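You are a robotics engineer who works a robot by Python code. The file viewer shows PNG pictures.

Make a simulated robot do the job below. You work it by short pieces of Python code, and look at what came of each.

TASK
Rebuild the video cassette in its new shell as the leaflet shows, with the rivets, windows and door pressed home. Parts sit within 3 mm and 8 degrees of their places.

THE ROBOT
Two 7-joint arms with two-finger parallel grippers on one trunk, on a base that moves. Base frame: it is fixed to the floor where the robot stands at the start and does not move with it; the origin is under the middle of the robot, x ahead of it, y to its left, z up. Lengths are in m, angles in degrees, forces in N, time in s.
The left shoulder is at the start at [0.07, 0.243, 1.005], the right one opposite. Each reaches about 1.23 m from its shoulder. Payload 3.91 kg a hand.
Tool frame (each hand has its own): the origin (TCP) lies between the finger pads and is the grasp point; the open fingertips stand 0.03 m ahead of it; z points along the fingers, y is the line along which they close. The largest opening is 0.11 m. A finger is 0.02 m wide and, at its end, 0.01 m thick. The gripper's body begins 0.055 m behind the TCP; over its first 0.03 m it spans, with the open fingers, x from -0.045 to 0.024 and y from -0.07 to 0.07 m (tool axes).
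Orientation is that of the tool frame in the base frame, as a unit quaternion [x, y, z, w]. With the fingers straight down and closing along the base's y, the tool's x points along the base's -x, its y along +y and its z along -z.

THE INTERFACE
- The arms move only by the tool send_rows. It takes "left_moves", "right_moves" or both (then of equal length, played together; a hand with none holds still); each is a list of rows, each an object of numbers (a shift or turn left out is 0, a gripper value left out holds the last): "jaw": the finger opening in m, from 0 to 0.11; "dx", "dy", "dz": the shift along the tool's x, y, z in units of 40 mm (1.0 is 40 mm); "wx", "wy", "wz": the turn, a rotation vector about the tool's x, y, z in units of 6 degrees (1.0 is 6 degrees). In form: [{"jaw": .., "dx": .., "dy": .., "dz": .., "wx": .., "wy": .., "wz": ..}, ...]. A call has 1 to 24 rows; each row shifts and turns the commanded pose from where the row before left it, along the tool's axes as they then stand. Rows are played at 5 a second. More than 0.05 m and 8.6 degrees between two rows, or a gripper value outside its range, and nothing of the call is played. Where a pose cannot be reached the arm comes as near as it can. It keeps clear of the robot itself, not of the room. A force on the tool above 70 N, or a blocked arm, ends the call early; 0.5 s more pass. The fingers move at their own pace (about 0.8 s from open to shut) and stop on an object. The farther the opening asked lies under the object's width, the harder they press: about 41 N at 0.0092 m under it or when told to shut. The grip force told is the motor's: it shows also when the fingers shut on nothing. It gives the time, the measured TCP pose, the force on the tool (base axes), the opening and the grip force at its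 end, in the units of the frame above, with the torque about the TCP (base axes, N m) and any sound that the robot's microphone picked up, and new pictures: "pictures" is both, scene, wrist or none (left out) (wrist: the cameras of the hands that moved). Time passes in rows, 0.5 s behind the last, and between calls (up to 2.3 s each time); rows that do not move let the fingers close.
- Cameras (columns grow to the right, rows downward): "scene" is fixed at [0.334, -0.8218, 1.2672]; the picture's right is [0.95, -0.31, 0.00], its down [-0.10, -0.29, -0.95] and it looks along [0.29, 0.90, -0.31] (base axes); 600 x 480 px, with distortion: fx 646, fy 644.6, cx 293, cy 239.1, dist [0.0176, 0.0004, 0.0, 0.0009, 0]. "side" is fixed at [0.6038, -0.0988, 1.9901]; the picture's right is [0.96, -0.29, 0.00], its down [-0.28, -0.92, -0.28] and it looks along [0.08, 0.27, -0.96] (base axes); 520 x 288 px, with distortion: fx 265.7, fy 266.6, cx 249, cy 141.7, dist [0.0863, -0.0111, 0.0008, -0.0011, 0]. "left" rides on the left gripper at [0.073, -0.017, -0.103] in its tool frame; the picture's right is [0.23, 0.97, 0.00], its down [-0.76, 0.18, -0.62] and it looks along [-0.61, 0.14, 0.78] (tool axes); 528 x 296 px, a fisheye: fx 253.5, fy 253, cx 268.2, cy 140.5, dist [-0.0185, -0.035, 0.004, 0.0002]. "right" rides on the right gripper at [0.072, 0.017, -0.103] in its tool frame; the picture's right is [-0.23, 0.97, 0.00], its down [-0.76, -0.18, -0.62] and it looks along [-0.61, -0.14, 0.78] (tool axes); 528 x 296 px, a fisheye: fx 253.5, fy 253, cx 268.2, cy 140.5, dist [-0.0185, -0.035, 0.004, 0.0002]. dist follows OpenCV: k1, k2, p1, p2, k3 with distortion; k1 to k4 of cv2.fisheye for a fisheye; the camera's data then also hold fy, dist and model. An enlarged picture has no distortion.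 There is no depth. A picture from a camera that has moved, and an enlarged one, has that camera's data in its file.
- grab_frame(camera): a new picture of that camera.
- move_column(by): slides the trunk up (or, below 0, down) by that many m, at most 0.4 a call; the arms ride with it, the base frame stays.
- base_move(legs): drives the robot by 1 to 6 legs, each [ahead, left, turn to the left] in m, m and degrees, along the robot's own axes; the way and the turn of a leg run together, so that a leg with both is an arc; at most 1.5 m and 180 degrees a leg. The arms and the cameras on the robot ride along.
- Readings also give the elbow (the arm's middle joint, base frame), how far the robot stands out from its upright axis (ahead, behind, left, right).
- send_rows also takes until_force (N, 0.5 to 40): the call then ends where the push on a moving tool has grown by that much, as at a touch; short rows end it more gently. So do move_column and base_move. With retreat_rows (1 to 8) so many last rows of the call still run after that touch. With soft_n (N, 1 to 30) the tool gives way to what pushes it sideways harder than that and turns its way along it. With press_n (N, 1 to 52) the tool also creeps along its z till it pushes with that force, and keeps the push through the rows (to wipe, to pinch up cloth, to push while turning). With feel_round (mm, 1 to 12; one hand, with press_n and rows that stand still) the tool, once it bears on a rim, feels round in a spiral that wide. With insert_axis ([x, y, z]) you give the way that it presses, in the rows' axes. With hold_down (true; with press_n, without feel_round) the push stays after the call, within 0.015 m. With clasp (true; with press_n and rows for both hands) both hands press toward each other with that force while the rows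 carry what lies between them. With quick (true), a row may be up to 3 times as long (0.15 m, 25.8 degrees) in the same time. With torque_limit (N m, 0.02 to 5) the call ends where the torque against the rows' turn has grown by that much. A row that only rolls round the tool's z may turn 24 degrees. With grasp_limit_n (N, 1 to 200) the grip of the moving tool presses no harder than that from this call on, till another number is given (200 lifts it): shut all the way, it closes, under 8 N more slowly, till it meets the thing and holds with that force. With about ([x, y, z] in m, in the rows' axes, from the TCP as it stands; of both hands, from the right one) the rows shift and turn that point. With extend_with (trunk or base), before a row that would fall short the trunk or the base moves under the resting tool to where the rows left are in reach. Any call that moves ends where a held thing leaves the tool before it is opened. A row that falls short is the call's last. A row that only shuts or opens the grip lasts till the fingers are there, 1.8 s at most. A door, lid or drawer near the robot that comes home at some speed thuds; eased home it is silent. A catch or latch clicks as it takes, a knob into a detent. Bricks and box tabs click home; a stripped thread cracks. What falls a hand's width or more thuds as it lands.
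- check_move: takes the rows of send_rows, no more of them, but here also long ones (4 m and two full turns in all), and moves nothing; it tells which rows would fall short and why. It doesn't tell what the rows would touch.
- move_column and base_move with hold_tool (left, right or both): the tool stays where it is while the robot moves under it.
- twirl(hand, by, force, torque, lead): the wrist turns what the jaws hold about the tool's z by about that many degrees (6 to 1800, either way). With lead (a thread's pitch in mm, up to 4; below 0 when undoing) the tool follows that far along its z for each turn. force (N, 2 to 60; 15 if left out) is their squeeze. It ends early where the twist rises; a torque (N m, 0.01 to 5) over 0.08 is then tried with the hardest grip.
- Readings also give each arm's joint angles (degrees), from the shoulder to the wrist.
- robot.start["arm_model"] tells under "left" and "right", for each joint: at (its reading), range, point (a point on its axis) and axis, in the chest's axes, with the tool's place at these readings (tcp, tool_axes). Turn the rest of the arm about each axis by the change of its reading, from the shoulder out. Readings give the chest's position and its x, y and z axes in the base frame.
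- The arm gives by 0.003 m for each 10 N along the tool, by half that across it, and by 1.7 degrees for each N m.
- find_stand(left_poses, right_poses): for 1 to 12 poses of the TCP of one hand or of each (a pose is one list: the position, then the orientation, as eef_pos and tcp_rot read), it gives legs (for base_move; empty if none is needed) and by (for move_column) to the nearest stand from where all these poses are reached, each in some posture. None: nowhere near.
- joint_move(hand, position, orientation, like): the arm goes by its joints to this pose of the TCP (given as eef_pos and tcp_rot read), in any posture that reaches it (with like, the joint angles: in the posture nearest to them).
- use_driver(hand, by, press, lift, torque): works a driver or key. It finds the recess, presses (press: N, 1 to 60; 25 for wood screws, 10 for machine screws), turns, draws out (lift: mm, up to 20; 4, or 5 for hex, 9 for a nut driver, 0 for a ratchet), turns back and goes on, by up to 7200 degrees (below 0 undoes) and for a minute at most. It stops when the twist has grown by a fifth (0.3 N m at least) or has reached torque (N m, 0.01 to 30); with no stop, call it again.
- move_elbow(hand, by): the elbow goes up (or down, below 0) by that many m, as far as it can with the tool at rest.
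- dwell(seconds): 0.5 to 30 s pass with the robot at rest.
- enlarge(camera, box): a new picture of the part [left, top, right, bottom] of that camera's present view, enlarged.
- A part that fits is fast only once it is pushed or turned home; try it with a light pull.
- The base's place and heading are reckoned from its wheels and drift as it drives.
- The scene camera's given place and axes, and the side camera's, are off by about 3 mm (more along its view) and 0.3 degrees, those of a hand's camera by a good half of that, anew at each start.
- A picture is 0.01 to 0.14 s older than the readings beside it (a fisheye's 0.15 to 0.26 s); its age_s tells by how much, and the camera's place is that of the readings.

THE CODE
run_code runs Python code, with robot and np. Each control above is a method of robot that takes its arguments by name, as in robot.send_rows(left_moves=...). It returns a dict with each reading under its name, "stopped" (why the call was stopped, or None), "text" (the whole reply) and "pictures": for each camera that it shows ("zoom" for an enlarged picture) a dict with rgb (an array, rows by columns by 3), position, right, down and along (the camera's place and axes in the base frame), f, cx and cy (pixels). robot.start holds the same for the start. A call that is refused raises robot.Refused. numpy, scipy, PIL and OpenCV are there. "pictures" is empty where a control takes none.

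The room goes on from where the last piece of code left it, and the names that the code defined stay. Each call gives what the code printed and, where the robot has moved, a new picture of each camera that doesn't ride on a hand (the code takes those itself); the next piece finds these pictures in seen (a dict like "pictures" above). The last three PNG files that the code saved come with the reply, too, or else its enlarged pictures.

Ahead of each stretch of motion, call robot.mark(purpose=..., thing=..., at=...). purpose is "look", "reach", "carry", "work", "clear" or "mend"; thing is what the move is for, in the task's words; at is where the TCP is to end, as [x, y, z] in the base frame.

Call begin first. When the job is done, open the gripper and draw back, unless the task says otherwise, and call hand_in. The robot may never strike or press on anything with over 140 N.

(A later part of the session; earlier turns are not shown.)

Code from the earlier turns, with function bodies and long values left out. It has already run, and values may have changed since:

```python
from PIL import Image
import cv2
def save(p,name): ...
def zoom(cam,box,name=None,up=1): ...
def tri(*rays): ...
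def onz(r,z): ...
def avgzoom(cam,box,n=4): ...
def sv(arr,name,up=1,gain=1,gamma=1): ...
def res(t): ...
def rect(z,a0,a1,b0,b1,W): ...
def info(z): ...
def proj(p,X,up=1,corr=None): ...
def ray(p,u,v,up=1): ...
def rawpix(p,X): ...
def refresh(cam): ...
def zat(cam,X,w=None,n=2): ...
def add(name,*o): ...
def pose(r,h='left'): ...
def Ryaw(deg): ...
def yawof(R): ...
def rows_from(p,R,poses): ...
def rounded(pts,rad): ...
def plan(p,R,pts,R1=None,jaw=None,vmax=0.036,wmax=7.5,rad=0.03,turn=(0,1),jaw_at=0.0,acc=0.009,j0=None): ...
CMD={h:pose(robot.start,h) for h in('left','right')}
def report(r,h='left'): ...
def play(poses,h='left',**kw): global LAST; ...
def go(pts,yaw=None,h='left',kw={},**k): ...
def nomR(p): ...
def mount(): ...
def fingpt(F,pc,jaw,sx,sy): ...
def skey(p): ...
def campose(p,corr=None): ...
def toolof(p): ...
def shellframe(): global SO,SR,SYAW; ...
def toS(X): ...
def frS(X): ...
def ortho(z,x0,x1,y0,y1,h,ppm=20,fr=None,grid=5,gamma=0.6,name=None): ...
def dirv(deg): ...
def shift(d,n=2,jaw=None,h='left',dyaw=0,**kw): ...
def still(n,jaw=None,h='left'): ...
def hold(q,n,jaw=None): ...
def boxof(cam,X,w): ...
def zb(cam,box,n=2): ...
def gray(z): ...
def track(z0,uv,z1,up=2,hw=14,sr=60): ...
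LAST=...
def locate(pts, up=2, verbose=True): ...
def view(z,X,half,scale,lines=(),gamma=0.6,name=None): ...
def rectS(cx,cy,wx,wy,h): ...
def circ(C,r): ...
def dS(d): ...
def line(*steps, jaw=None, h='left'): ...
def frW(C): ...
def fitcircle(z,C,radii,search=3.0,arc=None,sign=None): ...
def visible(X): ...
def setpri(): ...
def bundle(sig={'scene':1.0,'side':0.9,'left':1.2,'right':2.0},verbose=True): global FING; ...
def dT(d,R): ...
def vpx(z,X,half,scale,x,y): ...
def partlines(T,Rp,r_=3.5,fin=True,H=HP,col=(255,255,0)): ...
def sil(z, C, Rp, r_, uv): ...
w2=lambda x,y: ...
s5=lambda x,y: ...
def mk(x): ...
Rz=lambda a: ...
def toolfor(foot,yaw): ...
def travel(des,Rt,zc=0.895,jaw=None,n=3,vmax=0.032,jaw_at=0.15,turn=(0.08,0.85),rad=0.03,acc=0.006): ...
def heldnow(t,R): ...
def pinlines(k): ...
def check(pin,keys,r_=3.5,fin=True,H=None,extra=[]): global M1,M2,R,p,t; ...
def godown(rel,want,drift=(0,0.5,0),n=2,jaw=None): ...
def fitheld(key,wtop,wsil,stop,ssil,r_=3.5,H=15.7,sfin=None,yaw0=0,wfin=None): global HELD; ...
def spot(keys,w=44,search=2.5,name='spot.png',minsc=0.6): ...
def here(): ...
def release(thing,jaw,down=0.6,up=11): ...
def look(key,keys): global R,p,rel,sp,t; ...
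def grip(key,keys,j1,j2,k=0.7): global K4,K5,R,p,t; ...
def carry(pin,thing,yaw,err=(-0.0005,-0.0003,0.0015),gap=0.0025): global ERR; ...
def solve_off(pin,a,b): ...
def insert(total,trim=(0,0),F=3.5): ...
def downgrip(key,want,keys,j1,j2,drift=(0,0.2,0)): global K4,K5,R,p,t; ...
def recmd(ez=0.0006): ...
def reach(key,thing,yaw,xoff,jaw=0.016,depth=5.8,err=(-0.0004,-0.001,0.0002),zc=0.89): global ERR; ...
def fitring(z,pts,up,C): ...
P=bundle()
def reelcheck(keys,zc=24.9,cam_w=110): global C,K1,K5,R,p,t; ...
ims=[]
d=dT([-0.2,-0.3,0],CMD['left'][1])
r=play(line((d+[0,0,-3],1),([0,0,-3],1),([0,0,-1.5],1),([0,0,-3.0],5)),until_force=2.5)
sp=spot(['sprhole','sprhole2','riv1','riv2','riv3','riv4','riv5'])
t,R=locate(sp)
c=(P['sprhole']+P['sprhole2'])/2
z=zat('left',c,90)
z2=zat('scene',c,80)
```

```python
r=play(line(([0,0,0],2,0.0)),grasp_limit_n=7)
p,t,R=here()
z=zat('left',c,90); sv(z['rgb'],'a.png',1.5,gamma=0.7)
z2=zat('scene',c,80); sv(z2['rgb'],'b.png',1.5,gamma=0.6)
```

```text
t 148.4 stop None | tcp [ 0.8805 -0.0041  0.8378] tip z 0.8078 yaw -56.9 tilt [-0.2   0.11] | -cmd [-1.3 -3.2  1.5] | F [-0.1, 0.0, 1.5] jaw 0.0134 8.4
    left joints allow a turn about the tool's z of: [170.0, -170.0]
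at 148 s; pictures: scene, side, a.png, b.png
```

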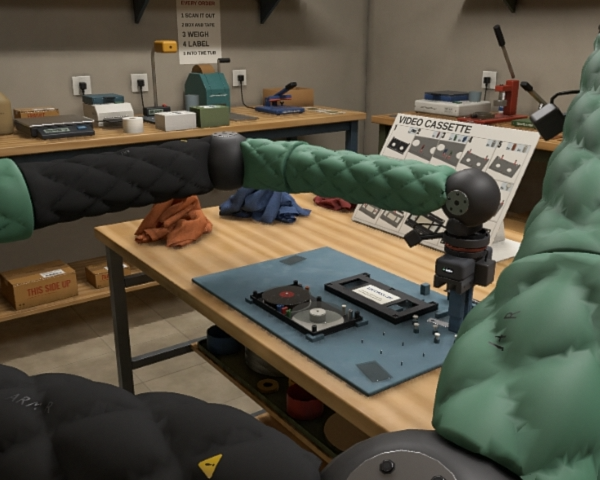

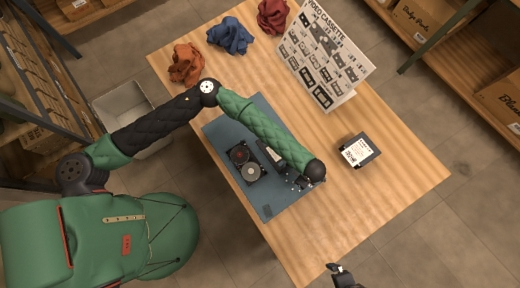

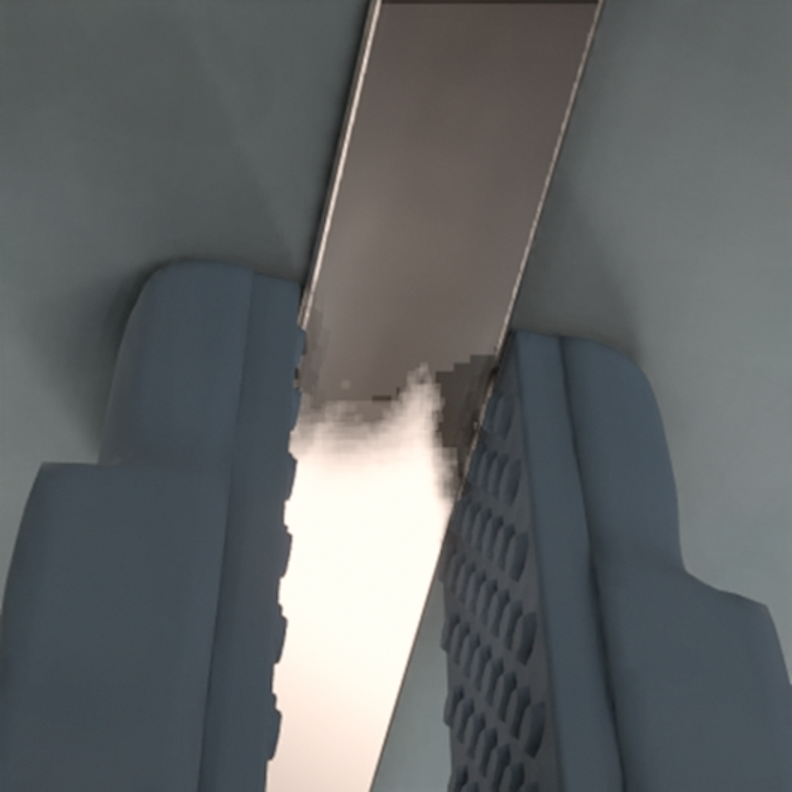

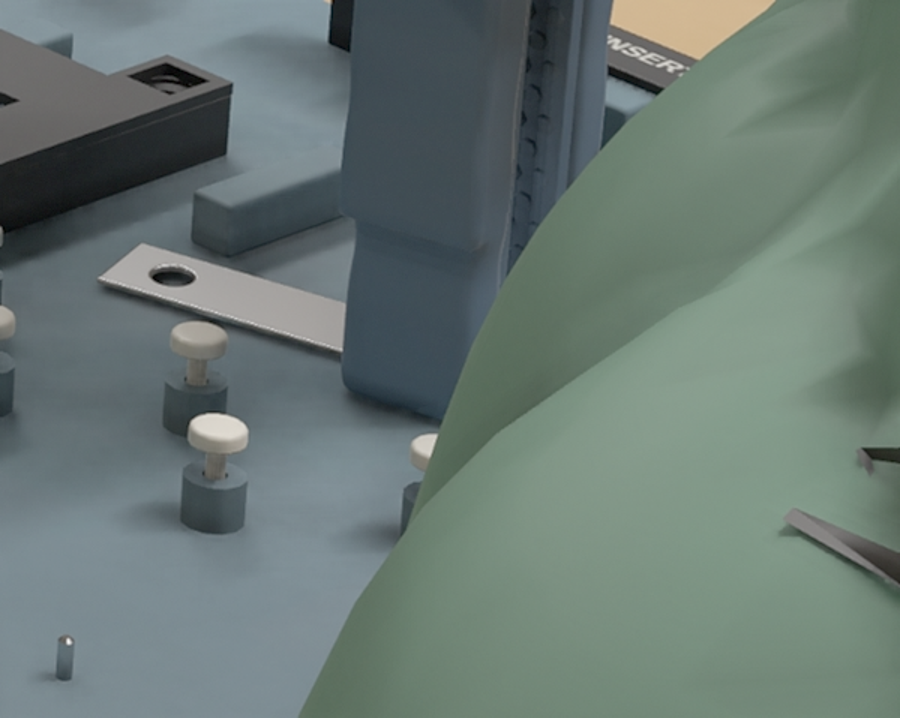

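```python
def sprmeas(zt=29.0,name='a.png'):
    global p,t,R
    p,t,R=here(); out=[]; ims=[]
    for x in (45.3,-44.3):
        C=t+R@np.array([x,0.3,zt])/1000
        z=zat('left',C,44,n=2); X,uv,sc=fitcircle(z,C,[3.2],2.5); out.append((z,X,uv))
        print('hole in tool',(R.T@(X-t)*1000).round(2),round(sc,2))
        half=0.009*z['f']/np.linalg.norm(C-z['position']); ims.append(cv2.resize(view(z,X,half,250/half,[(circ(X,3.2),(0,255,0))]),(500,500)))
    Image.fromarray(np.hstack(ims)).save(name); return out
o=sprmeas()
```

```text
hole in tool [44.74 -0.31 29.  ] 0.57
hole in tool [-45.38   0.27  29.  ] 0.28
at 148 s; pictures: a.png
```

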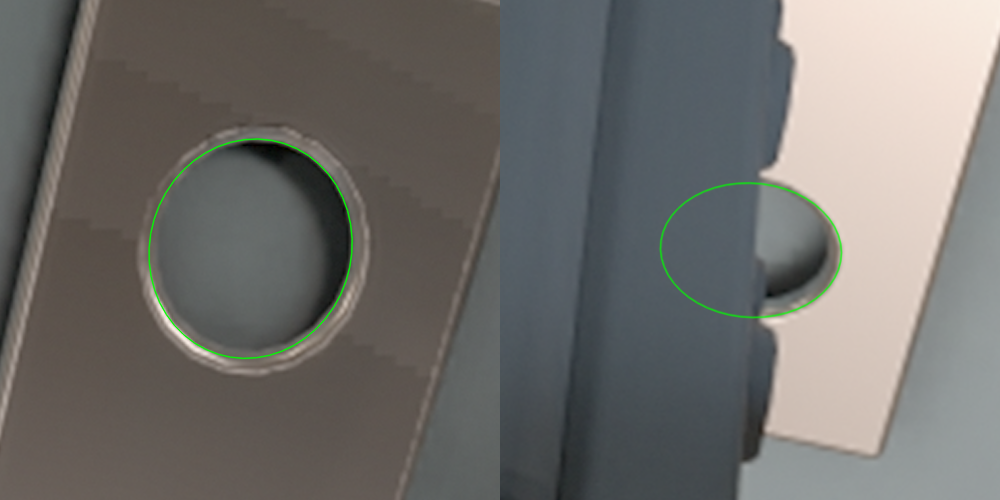

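```python
P['pipL']=frS([-45.39,-4.57,18.9]); P['pipR']=frS([44.62,-5.03,18.9])
ERR=np.array([-0.0005,-0.0015,0.001])
yaw=SYAW-90-0.3; Rt=Ryaw(yaw)
des=frS([-0.4,-4.8,18.9+4.0])+[0,0,0.0298]-Rt@np.array([-0.0003,0,0])
robot.mark(purpose='carry',thing='spring',at=list(des-[0,0,0.0066]))
r=travel(des,Rt,zc=0.885,vmax=0.028,acc=0.005)
o=sprmeas()
sp=spot(['post_nl','post_fl','post_m','post_nr','post_fr']); t,R=locate(sp)
z2=zat('scene',frS([0,-4.8,20]),90); sv(z2['rgb'],'b.png',2,gamma=0.6)
```

```text
t 152.3 stop None | tcp [0.6592 0.136  0.8647] tip z 0.8347 yaw -72.8 tilt [0.14 0.18] | -cmd [-1.8 -2.6  2.1] | F [0.6, -0.3, -0.1] jaw 0.0134 8.5
    left joints allow a turn about the tool's z of: [170.0, -170.0]
hole in tool [44.73 -0.16 29.  ] 0.48
hole in tool [-45.13   0.12  29.  ] 0.28
post_nl [-1.5  2. ] 0.19 REJ; post_fl [-0.6 -0.9] 0.26 REJ; post_m [ 0.6 -0.4] 0.92; post_nr [-0.9  1. ] 0.11 REJ; post_fr [-1.9  2.6] 0.11 REJ
located: shift [-1.6  0.8  0.1] [-0.    0.03  0.01] px [-0.  -0.1] tool S [ 0.13 -5.98 53.41] yaw -72.77 -cmd [-1.4 -2.6  1.7] -read [ 0.4 -0.1 -0.4]
at 152 s; pictures: scene, side, a.png, spot.png, b.png
```

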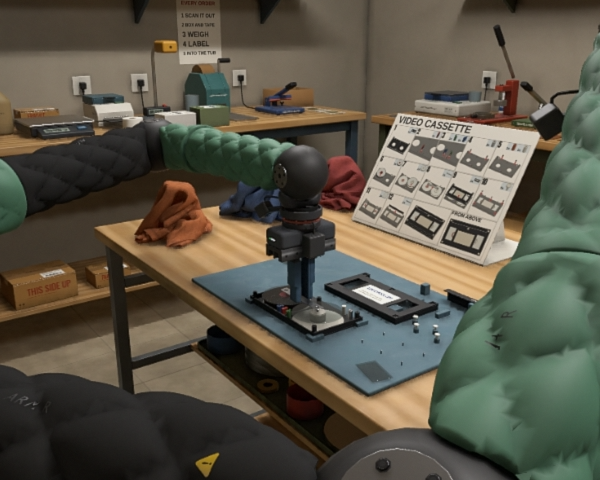

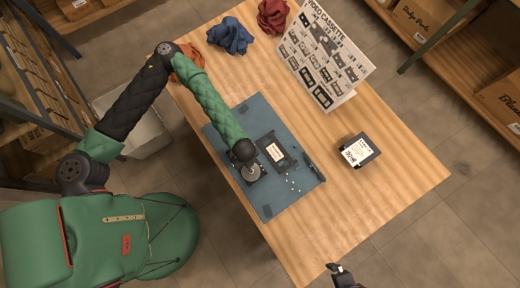

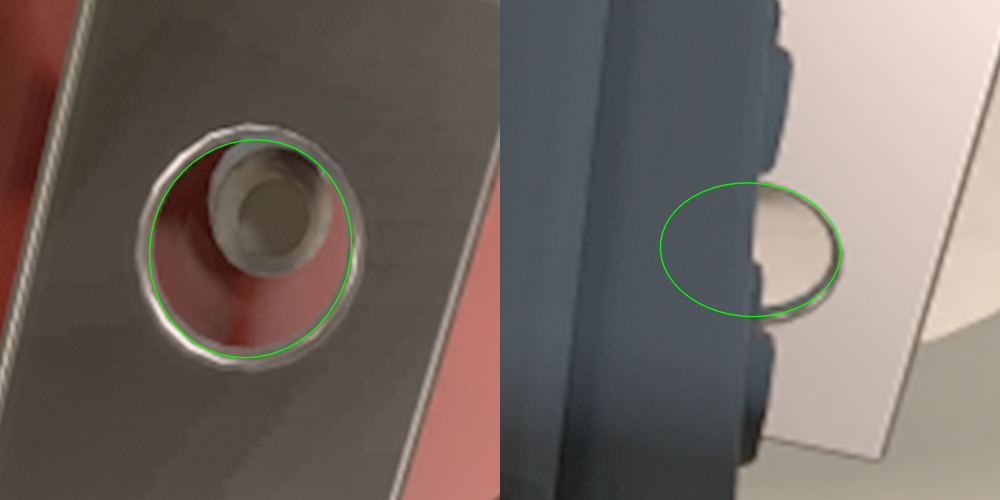

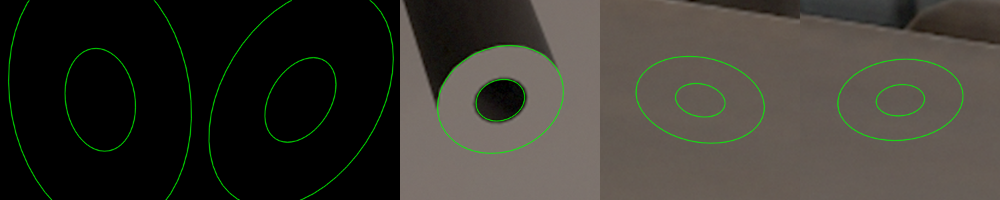

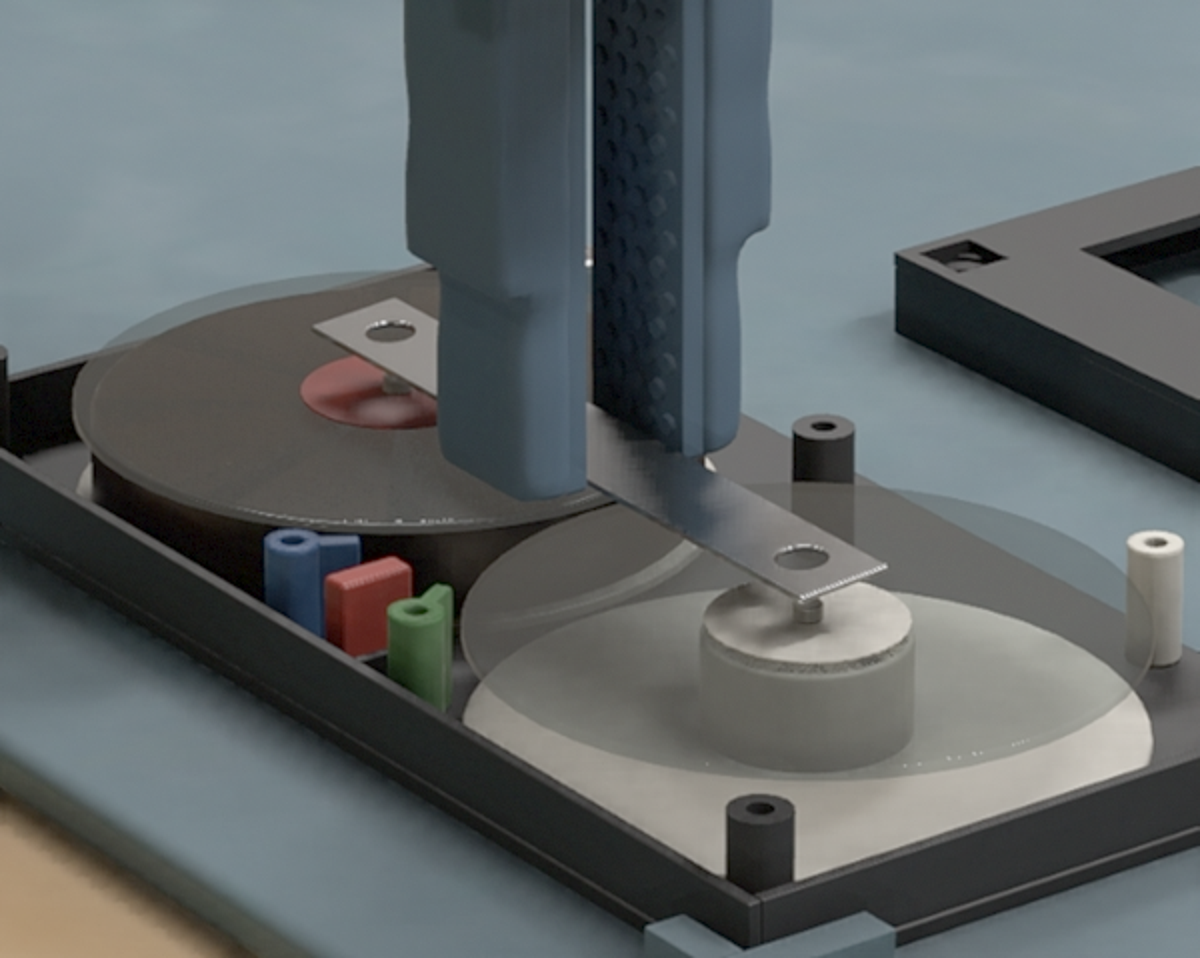

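```python
def pipcheck():
    z,X,uv=o[0]
    Xp,uvp,sc=fitcircle(z,P['pipL'],[1.15],2.0)
    print('pip',toS(Xp).round(2),sc)
    hL=t+R@np.array([44.73,-0.16,29])/1000; hR=t+R@np.array([-45.2,0.15,29])/1000
    print('hole L - pip',(toS(hL)-toS(Xp)).round(2),'hole R - pipR',(toS(hR)-toS(P['pipR'])).round(2))
    half=0.009*z['f']/np.linalg.norm(X-z['position'])
    a=cv2.resize(view(z,Xp,half,250/half,[(circ(Xp,1.15),(0,255,0)),(circ(Xp-[0,0,.001],2),(0,255,0)),(circ(hL,3.2),(255,255,0))]),(500,500))
    ims=[a]
    for h_,k in((hL,'pipL'),(hR,'pipR')):
        zs=zat('scene',h_,96,n=3); ims.append(view(zs,h_-[0,0,.003],50,5,[(circ(h_,3.2),(255,255,0)),(circ(P[k]-[0,0,.0026],2),(0,255,0))]))
    Image.fromarray(np.hstack(ims)).save('a.png')
pipcheck()
```

```text
pip [-45.69  -6.8   18.9 ] 0.39426008431976584
hole L - pip [1.01 0.89 5.63] hole R - pipR [ 0.63 -0.86  5.38]
at 152 s; pictures: a.png
```

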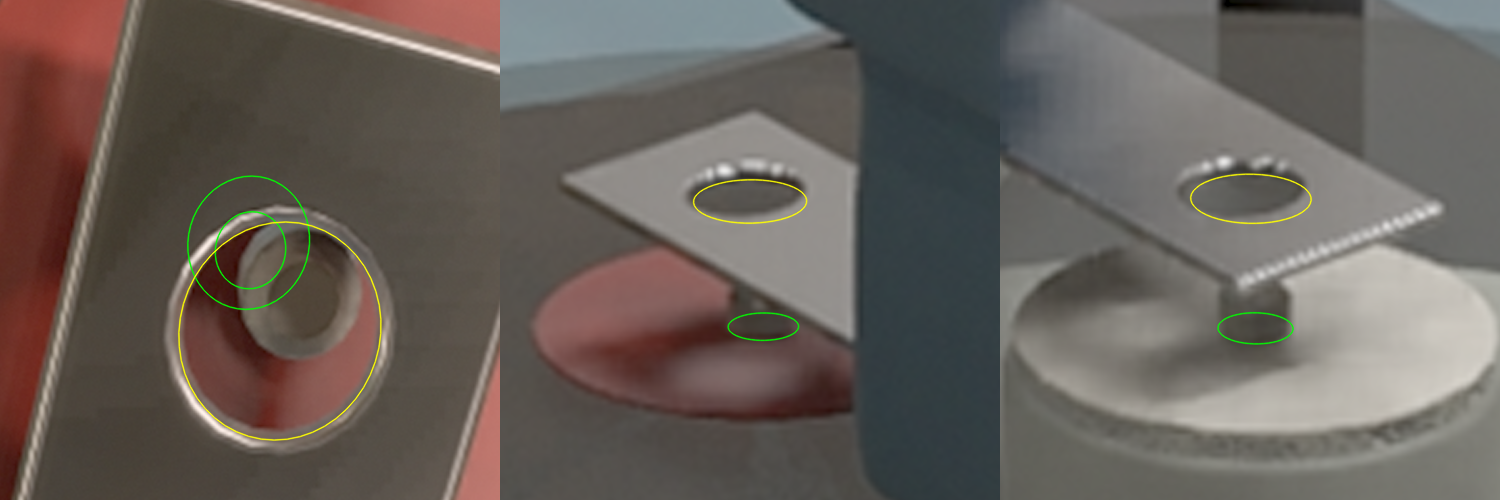

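```python
r=play(line(([-0.15,0.95,-1.5],1),([0,0,-2.0],2),([0,0,-3.8],4),([0,0,0],2)),until_force=2.5)
o=sprmeas()
sp=spot(['post_m'],name=None); t,R=locate(sp)
z2=zat('scene',frS([0,-4.8,20]),90); sv(z2['rgb'],'b.png',2,gamma=0.6)
```

```text
t 154.4 stop stopped in row 8 (left hand): the force on the tool changed by as much as was asked; the commanded pose now lies on the row's line, as far along as the tool got | tcp [0.661  0.1382 0.8564] tip z 0.8264 yaw -72.8 tilt [0.23 0.12] | -cmd [-0.9 -0.8  1.1] | F [0.1, -0.1, 0.7] jaw 0.0134 8.7
    left joints allow a turn about the tool's z of: [170.0, -170.0]
    stopped in row 8 (left hand): the force on the tool changed by as much as was asked; the commanded pose now lies on the row's line, as far along as the tool got
hole in tool [44.78 -0.36 29.  ] 0.61
hole in tool [-44.83  -0.22  29.  ] 0.28
post_m [-0.4  0.4] 0.95
located: shift [-0.6  1.1  0.5] [-0.   -0.06  0.01] px [0.  0.2] tool S [-0.33 -3.54 45.78] yaw -72.78 -cmd [ 0.8 -1.1  0.3] -read [ 0.8 -1.1  0.3]
at 154 s; pictures: scene, side, a.png, b.png
```

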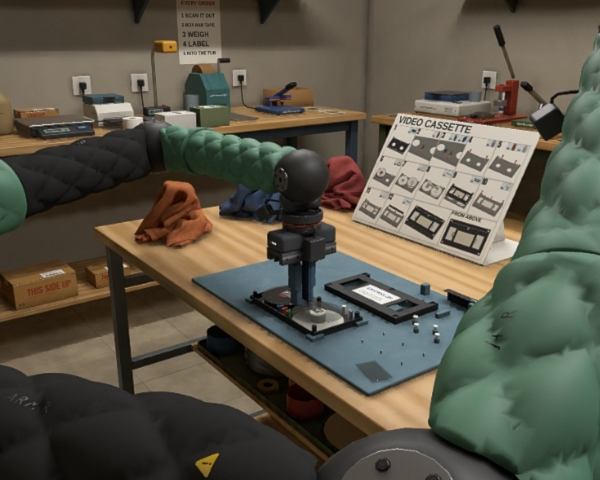

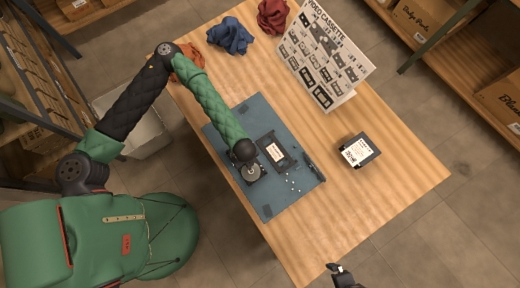

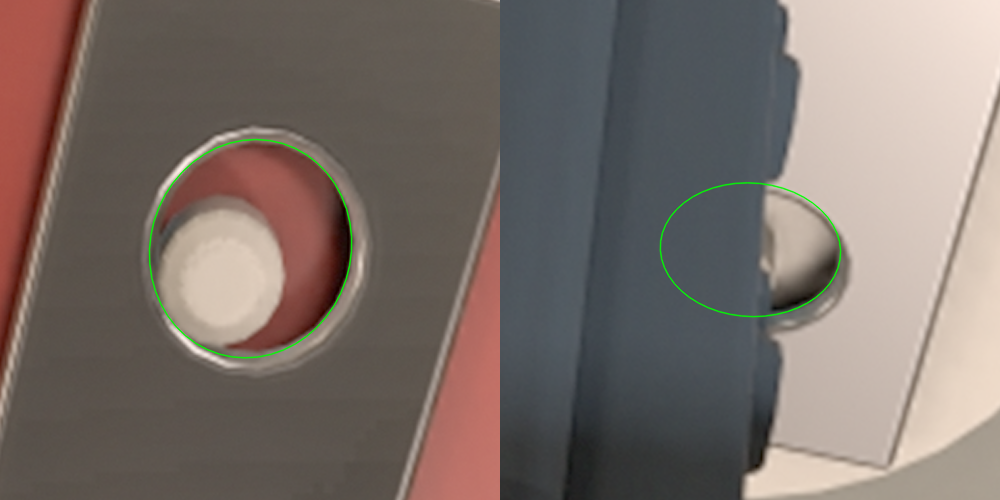

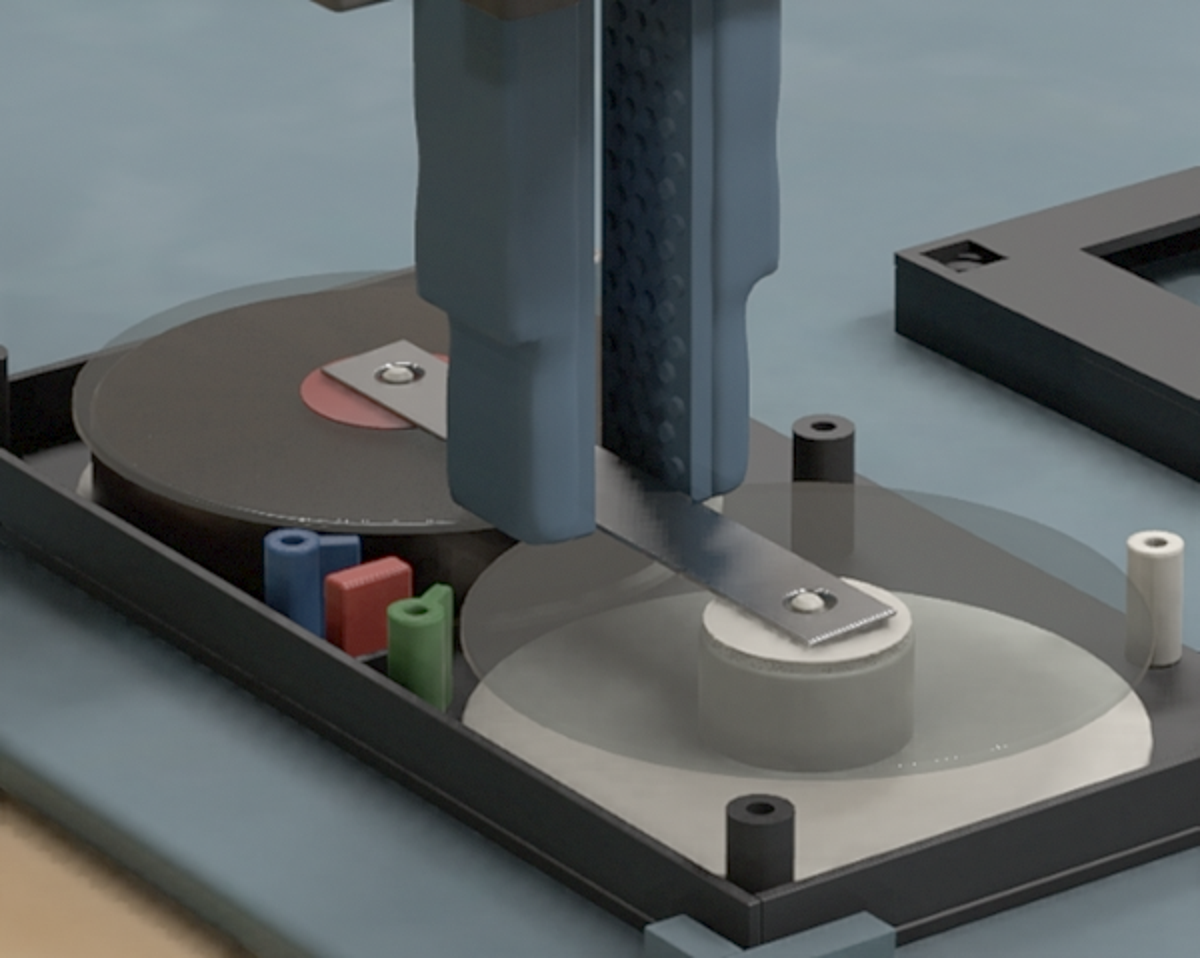

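```python
recmd(0.001)
refresh('scene'); refresh('side')
ct=(P['top_nl']+P['top_nr']+P['top_fl']+P['top_fr'])/4; print(ct,toS(ct))
for k in ['top_nl','top_nr','top_fl','top_fr','lab_nl','lab_nr','lab_fr']: print(k,toS(P[k]).round(1))
z=zat('scene',ct,130,n=4); sv(z['rgb'],'a.png',2.2,gamma=0.5)
z=zat('side',ct,70,n=4); sv(z['rgb'],'b.png',2.2,gamma=0.5)
z=avgzoom('scene',[350,180,500,280],3); sv(z['rgb'],'c.png',2.2,gamma=0.7)
```

```text
[0.8107 0.1474 0.8201] [ 34.445  141.5946   9.2022]
top_nl [-58.4  89.3   9.2]
top_nr [128.2  91.6   9.2]
top_fl [-59.4 191.8   9.2]
top_fr [127.4 193.6   9.2]
lab_nl [ -4.3 110.4   9.9]
lab_nr [ 73.9 111.1   9.9]
lab_fr [ 73.3 157.    9.9]
at 154 s; pictures: a.png, b.png, c.png
```

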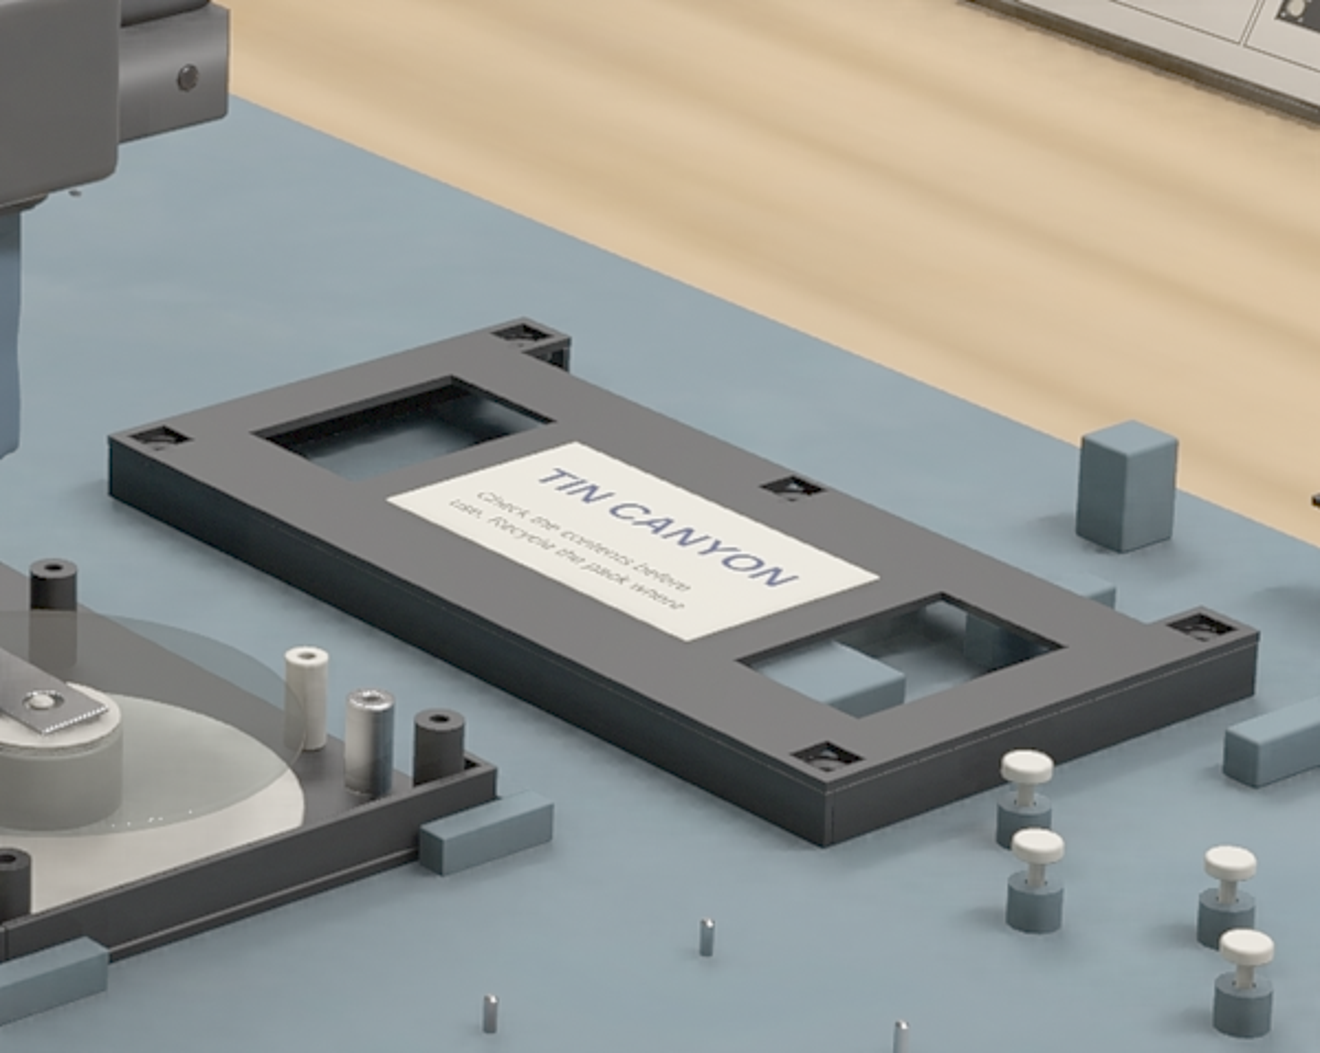

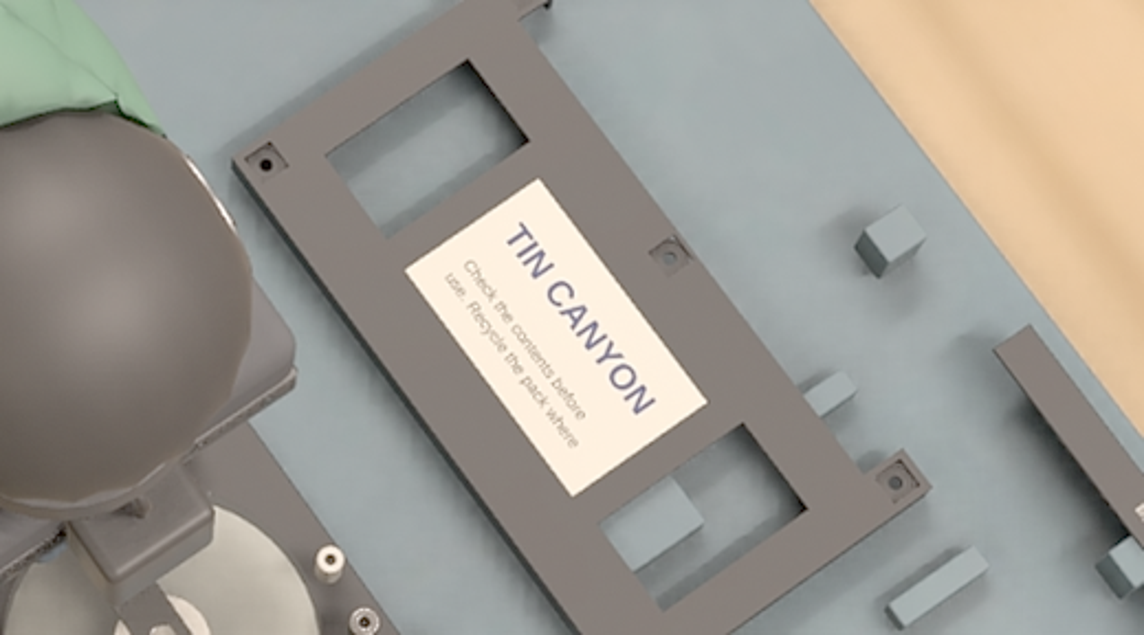

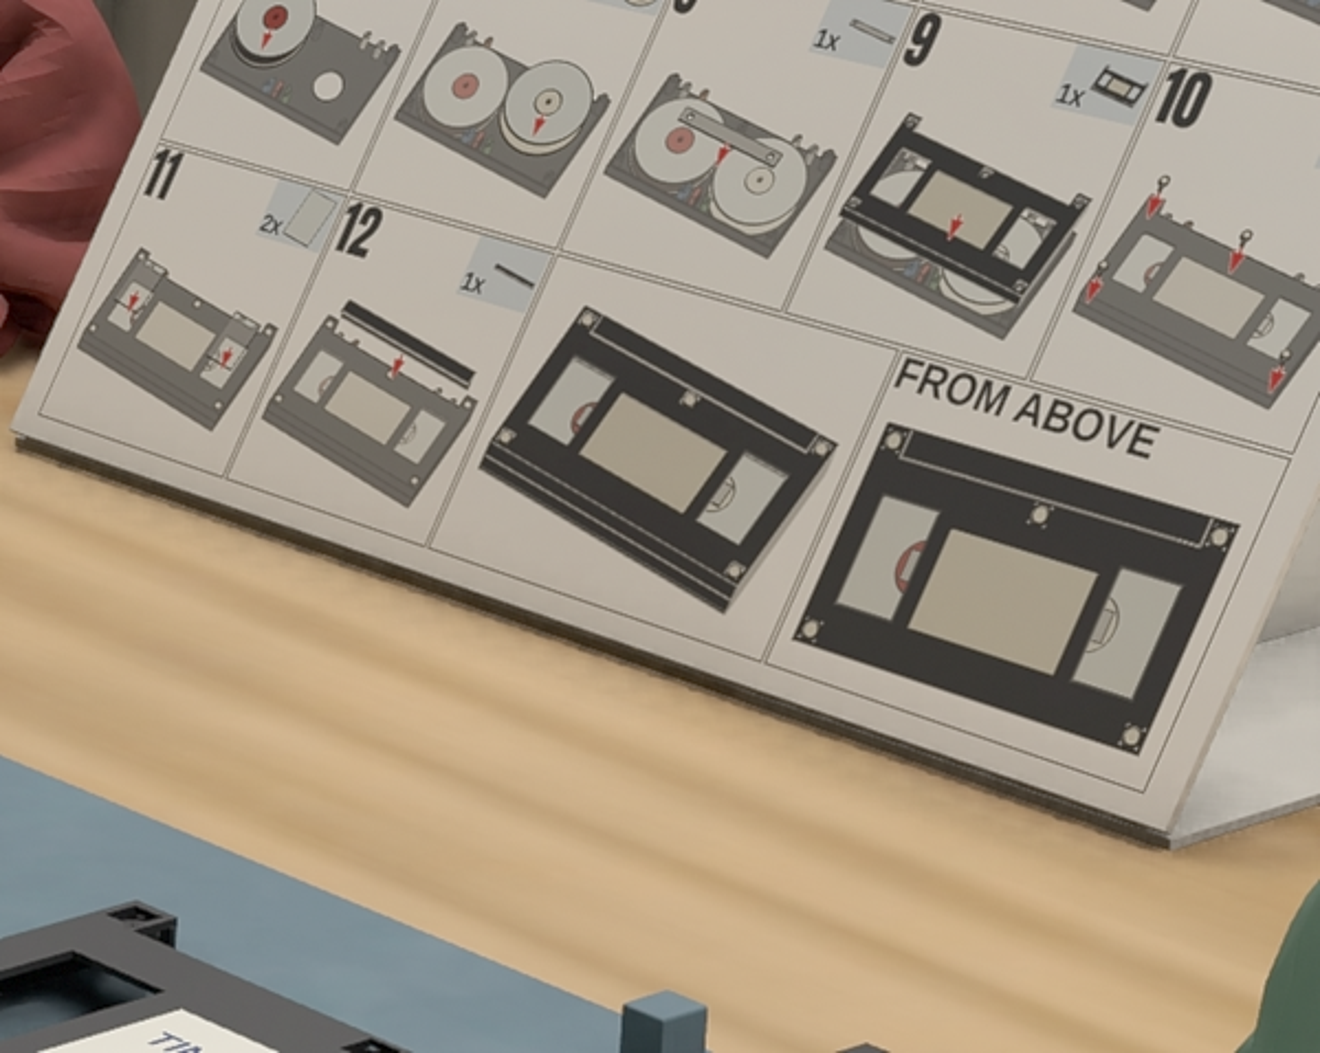

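```python
robot.mark(purpose='clear',thing='spring',at=list(CMD['left'][0]+[0,0,0.012]))
r=play(line(([0,0,0],3,0.020),([0,0,4],1),([0,0,7],1)),grasp_limit_n=25)
ex=(P['top_nr']+P['top_fr']-P['top_nl']-P['top_fl']); tyaw=np.degrees(np.arctan2(ex[1],ex[0])); print(tyaw)
ERR=np.array([-0.001,-0.001,0.001])
des=ct-0.0063*dirv(tyaw+90)+[0,0,0.0298+0.006]
robot.mark(purpose='reach',thing='top shell',at=list(des-[0,0,0.014]))
r=travel(des,tyaw,zc=0.885,jaw=0.104,jaw_at=0.1,vmax=0.028,acc=0.006)
p,t,R=here(); sv(p['rgb'],'a.png',2.4,gamma=0.6)
z2=zat('scene',frS([0,-4.8,20]),100); sv(z2['rgb'],'b.png',2,gamma=0.6)
```

```text
t 156.1 stop None | tcp [0.6614 0.1368 0.868 ] tip z 0.8380 yaw -72.8 tilt [0.14 0.18] | -cmd [-0.5 -2.2  1.6] | F [0.1, 0.2, 0.4] jaw 0.0204 0.0
    left joints allow a turn about the tool's z of: [170.0, -170.0]
-71.95859672017858
t 159.0 stop None | tcp [0.8044 0.1449 0.8554] tip z 0.8254 yaw -71.8 tilt [0.07 0.09] | -cmd [-1.3 -1.5  0.5] | F [0.1, -0.5, 0.4] jaw 0.1035 0.0
    left joints allow a turn about the tool's z of: [150.0, -180.0]
at 159 s; pictures: scene, side, a.png, b.png
```

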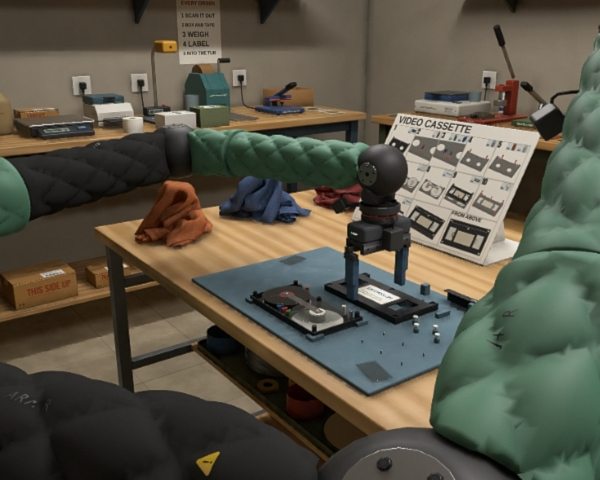

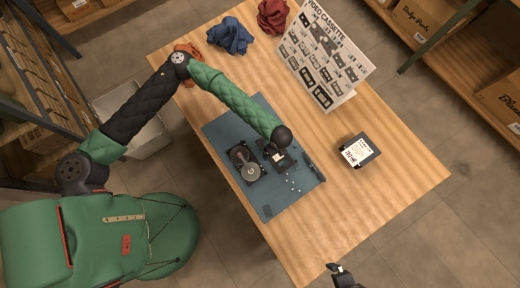

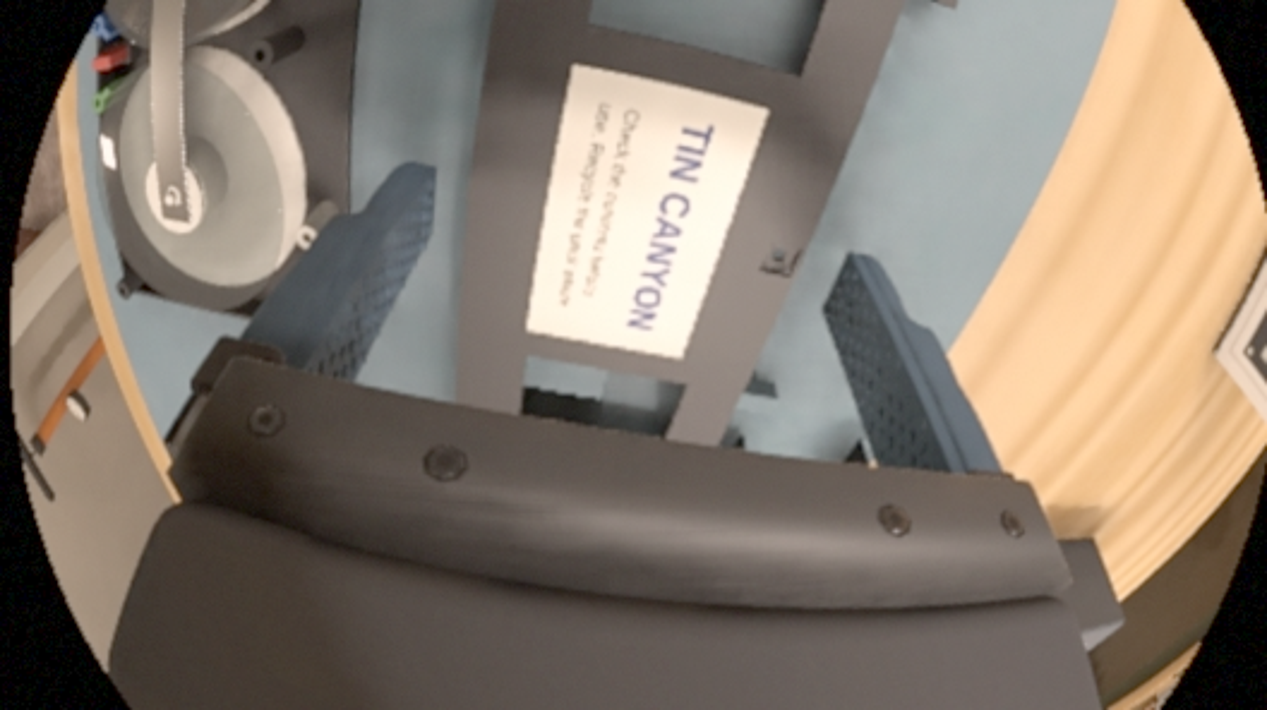

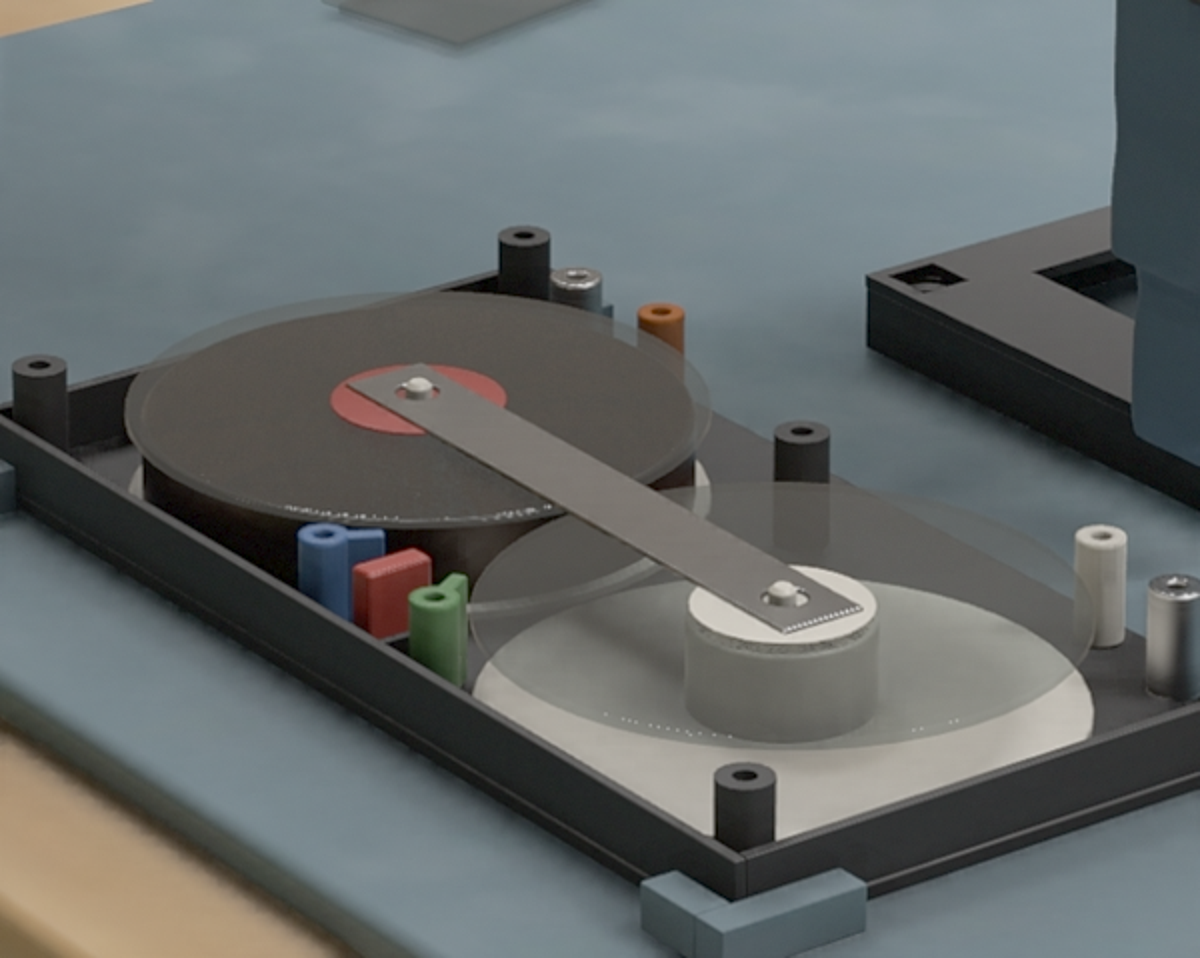

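```python
sp=spot(['post_m','post_nr'],name=None); t,R=locate(sp)
TO=ct.copy(); TR=Rz(tyaw)
frT=lambda X:TO+np.array(X,float)@TR.T/1000
ZA=zat('left',frT([-35,-5,0]),170); ZB=zat('left',frT([25,-5,0]),140)
ZS1=zat('scene',frT([-50,0,0]),100,n=4); ZS2=zat('scene',frT([50,0,0]),100,n=4)
a=ortho(ZA,-70,10,-58,50,0,ppm=8,fr=frT,grid=10); b=ortho(ZB,-10,70,-58,50,0,ppm=8,fr=frT,grid=10)
Image.fromarray(np.hstack([a,b])).save('a.png')
a=ortho(ZS1,-100,0,-58,58,0,ppm=7,fr=frT,grid=10,gamma=0.5); b=ortho(ZS2,0,100,-58,58,0,ppm=7,fr=frT,grid=10,gamma=0.5)
Image.fromarray(np.hstack([a,b])).save('b.png')
z=zat('left',frT([0,33,0]),44); sv(z['rgb'],'c.png',1.5,gamma=0.5)
```

```text
post_m [ 0.9 -0.5] 0.74; post_nr [ 1.6 -0.1] 0.90
located: shift [-1.6  0.2 -0.5] [-0.07  0.04 -0.08] px [ 0.7  0.1 -1.2 -0.3] tool S [ 34.29 135.18  45.26] yaw -71.94 -cmd [-1.2 -0.8  1.3] -read [0.2 0.7 0.8]
at 159 s; pictures: a.png, b.png, c.png
```

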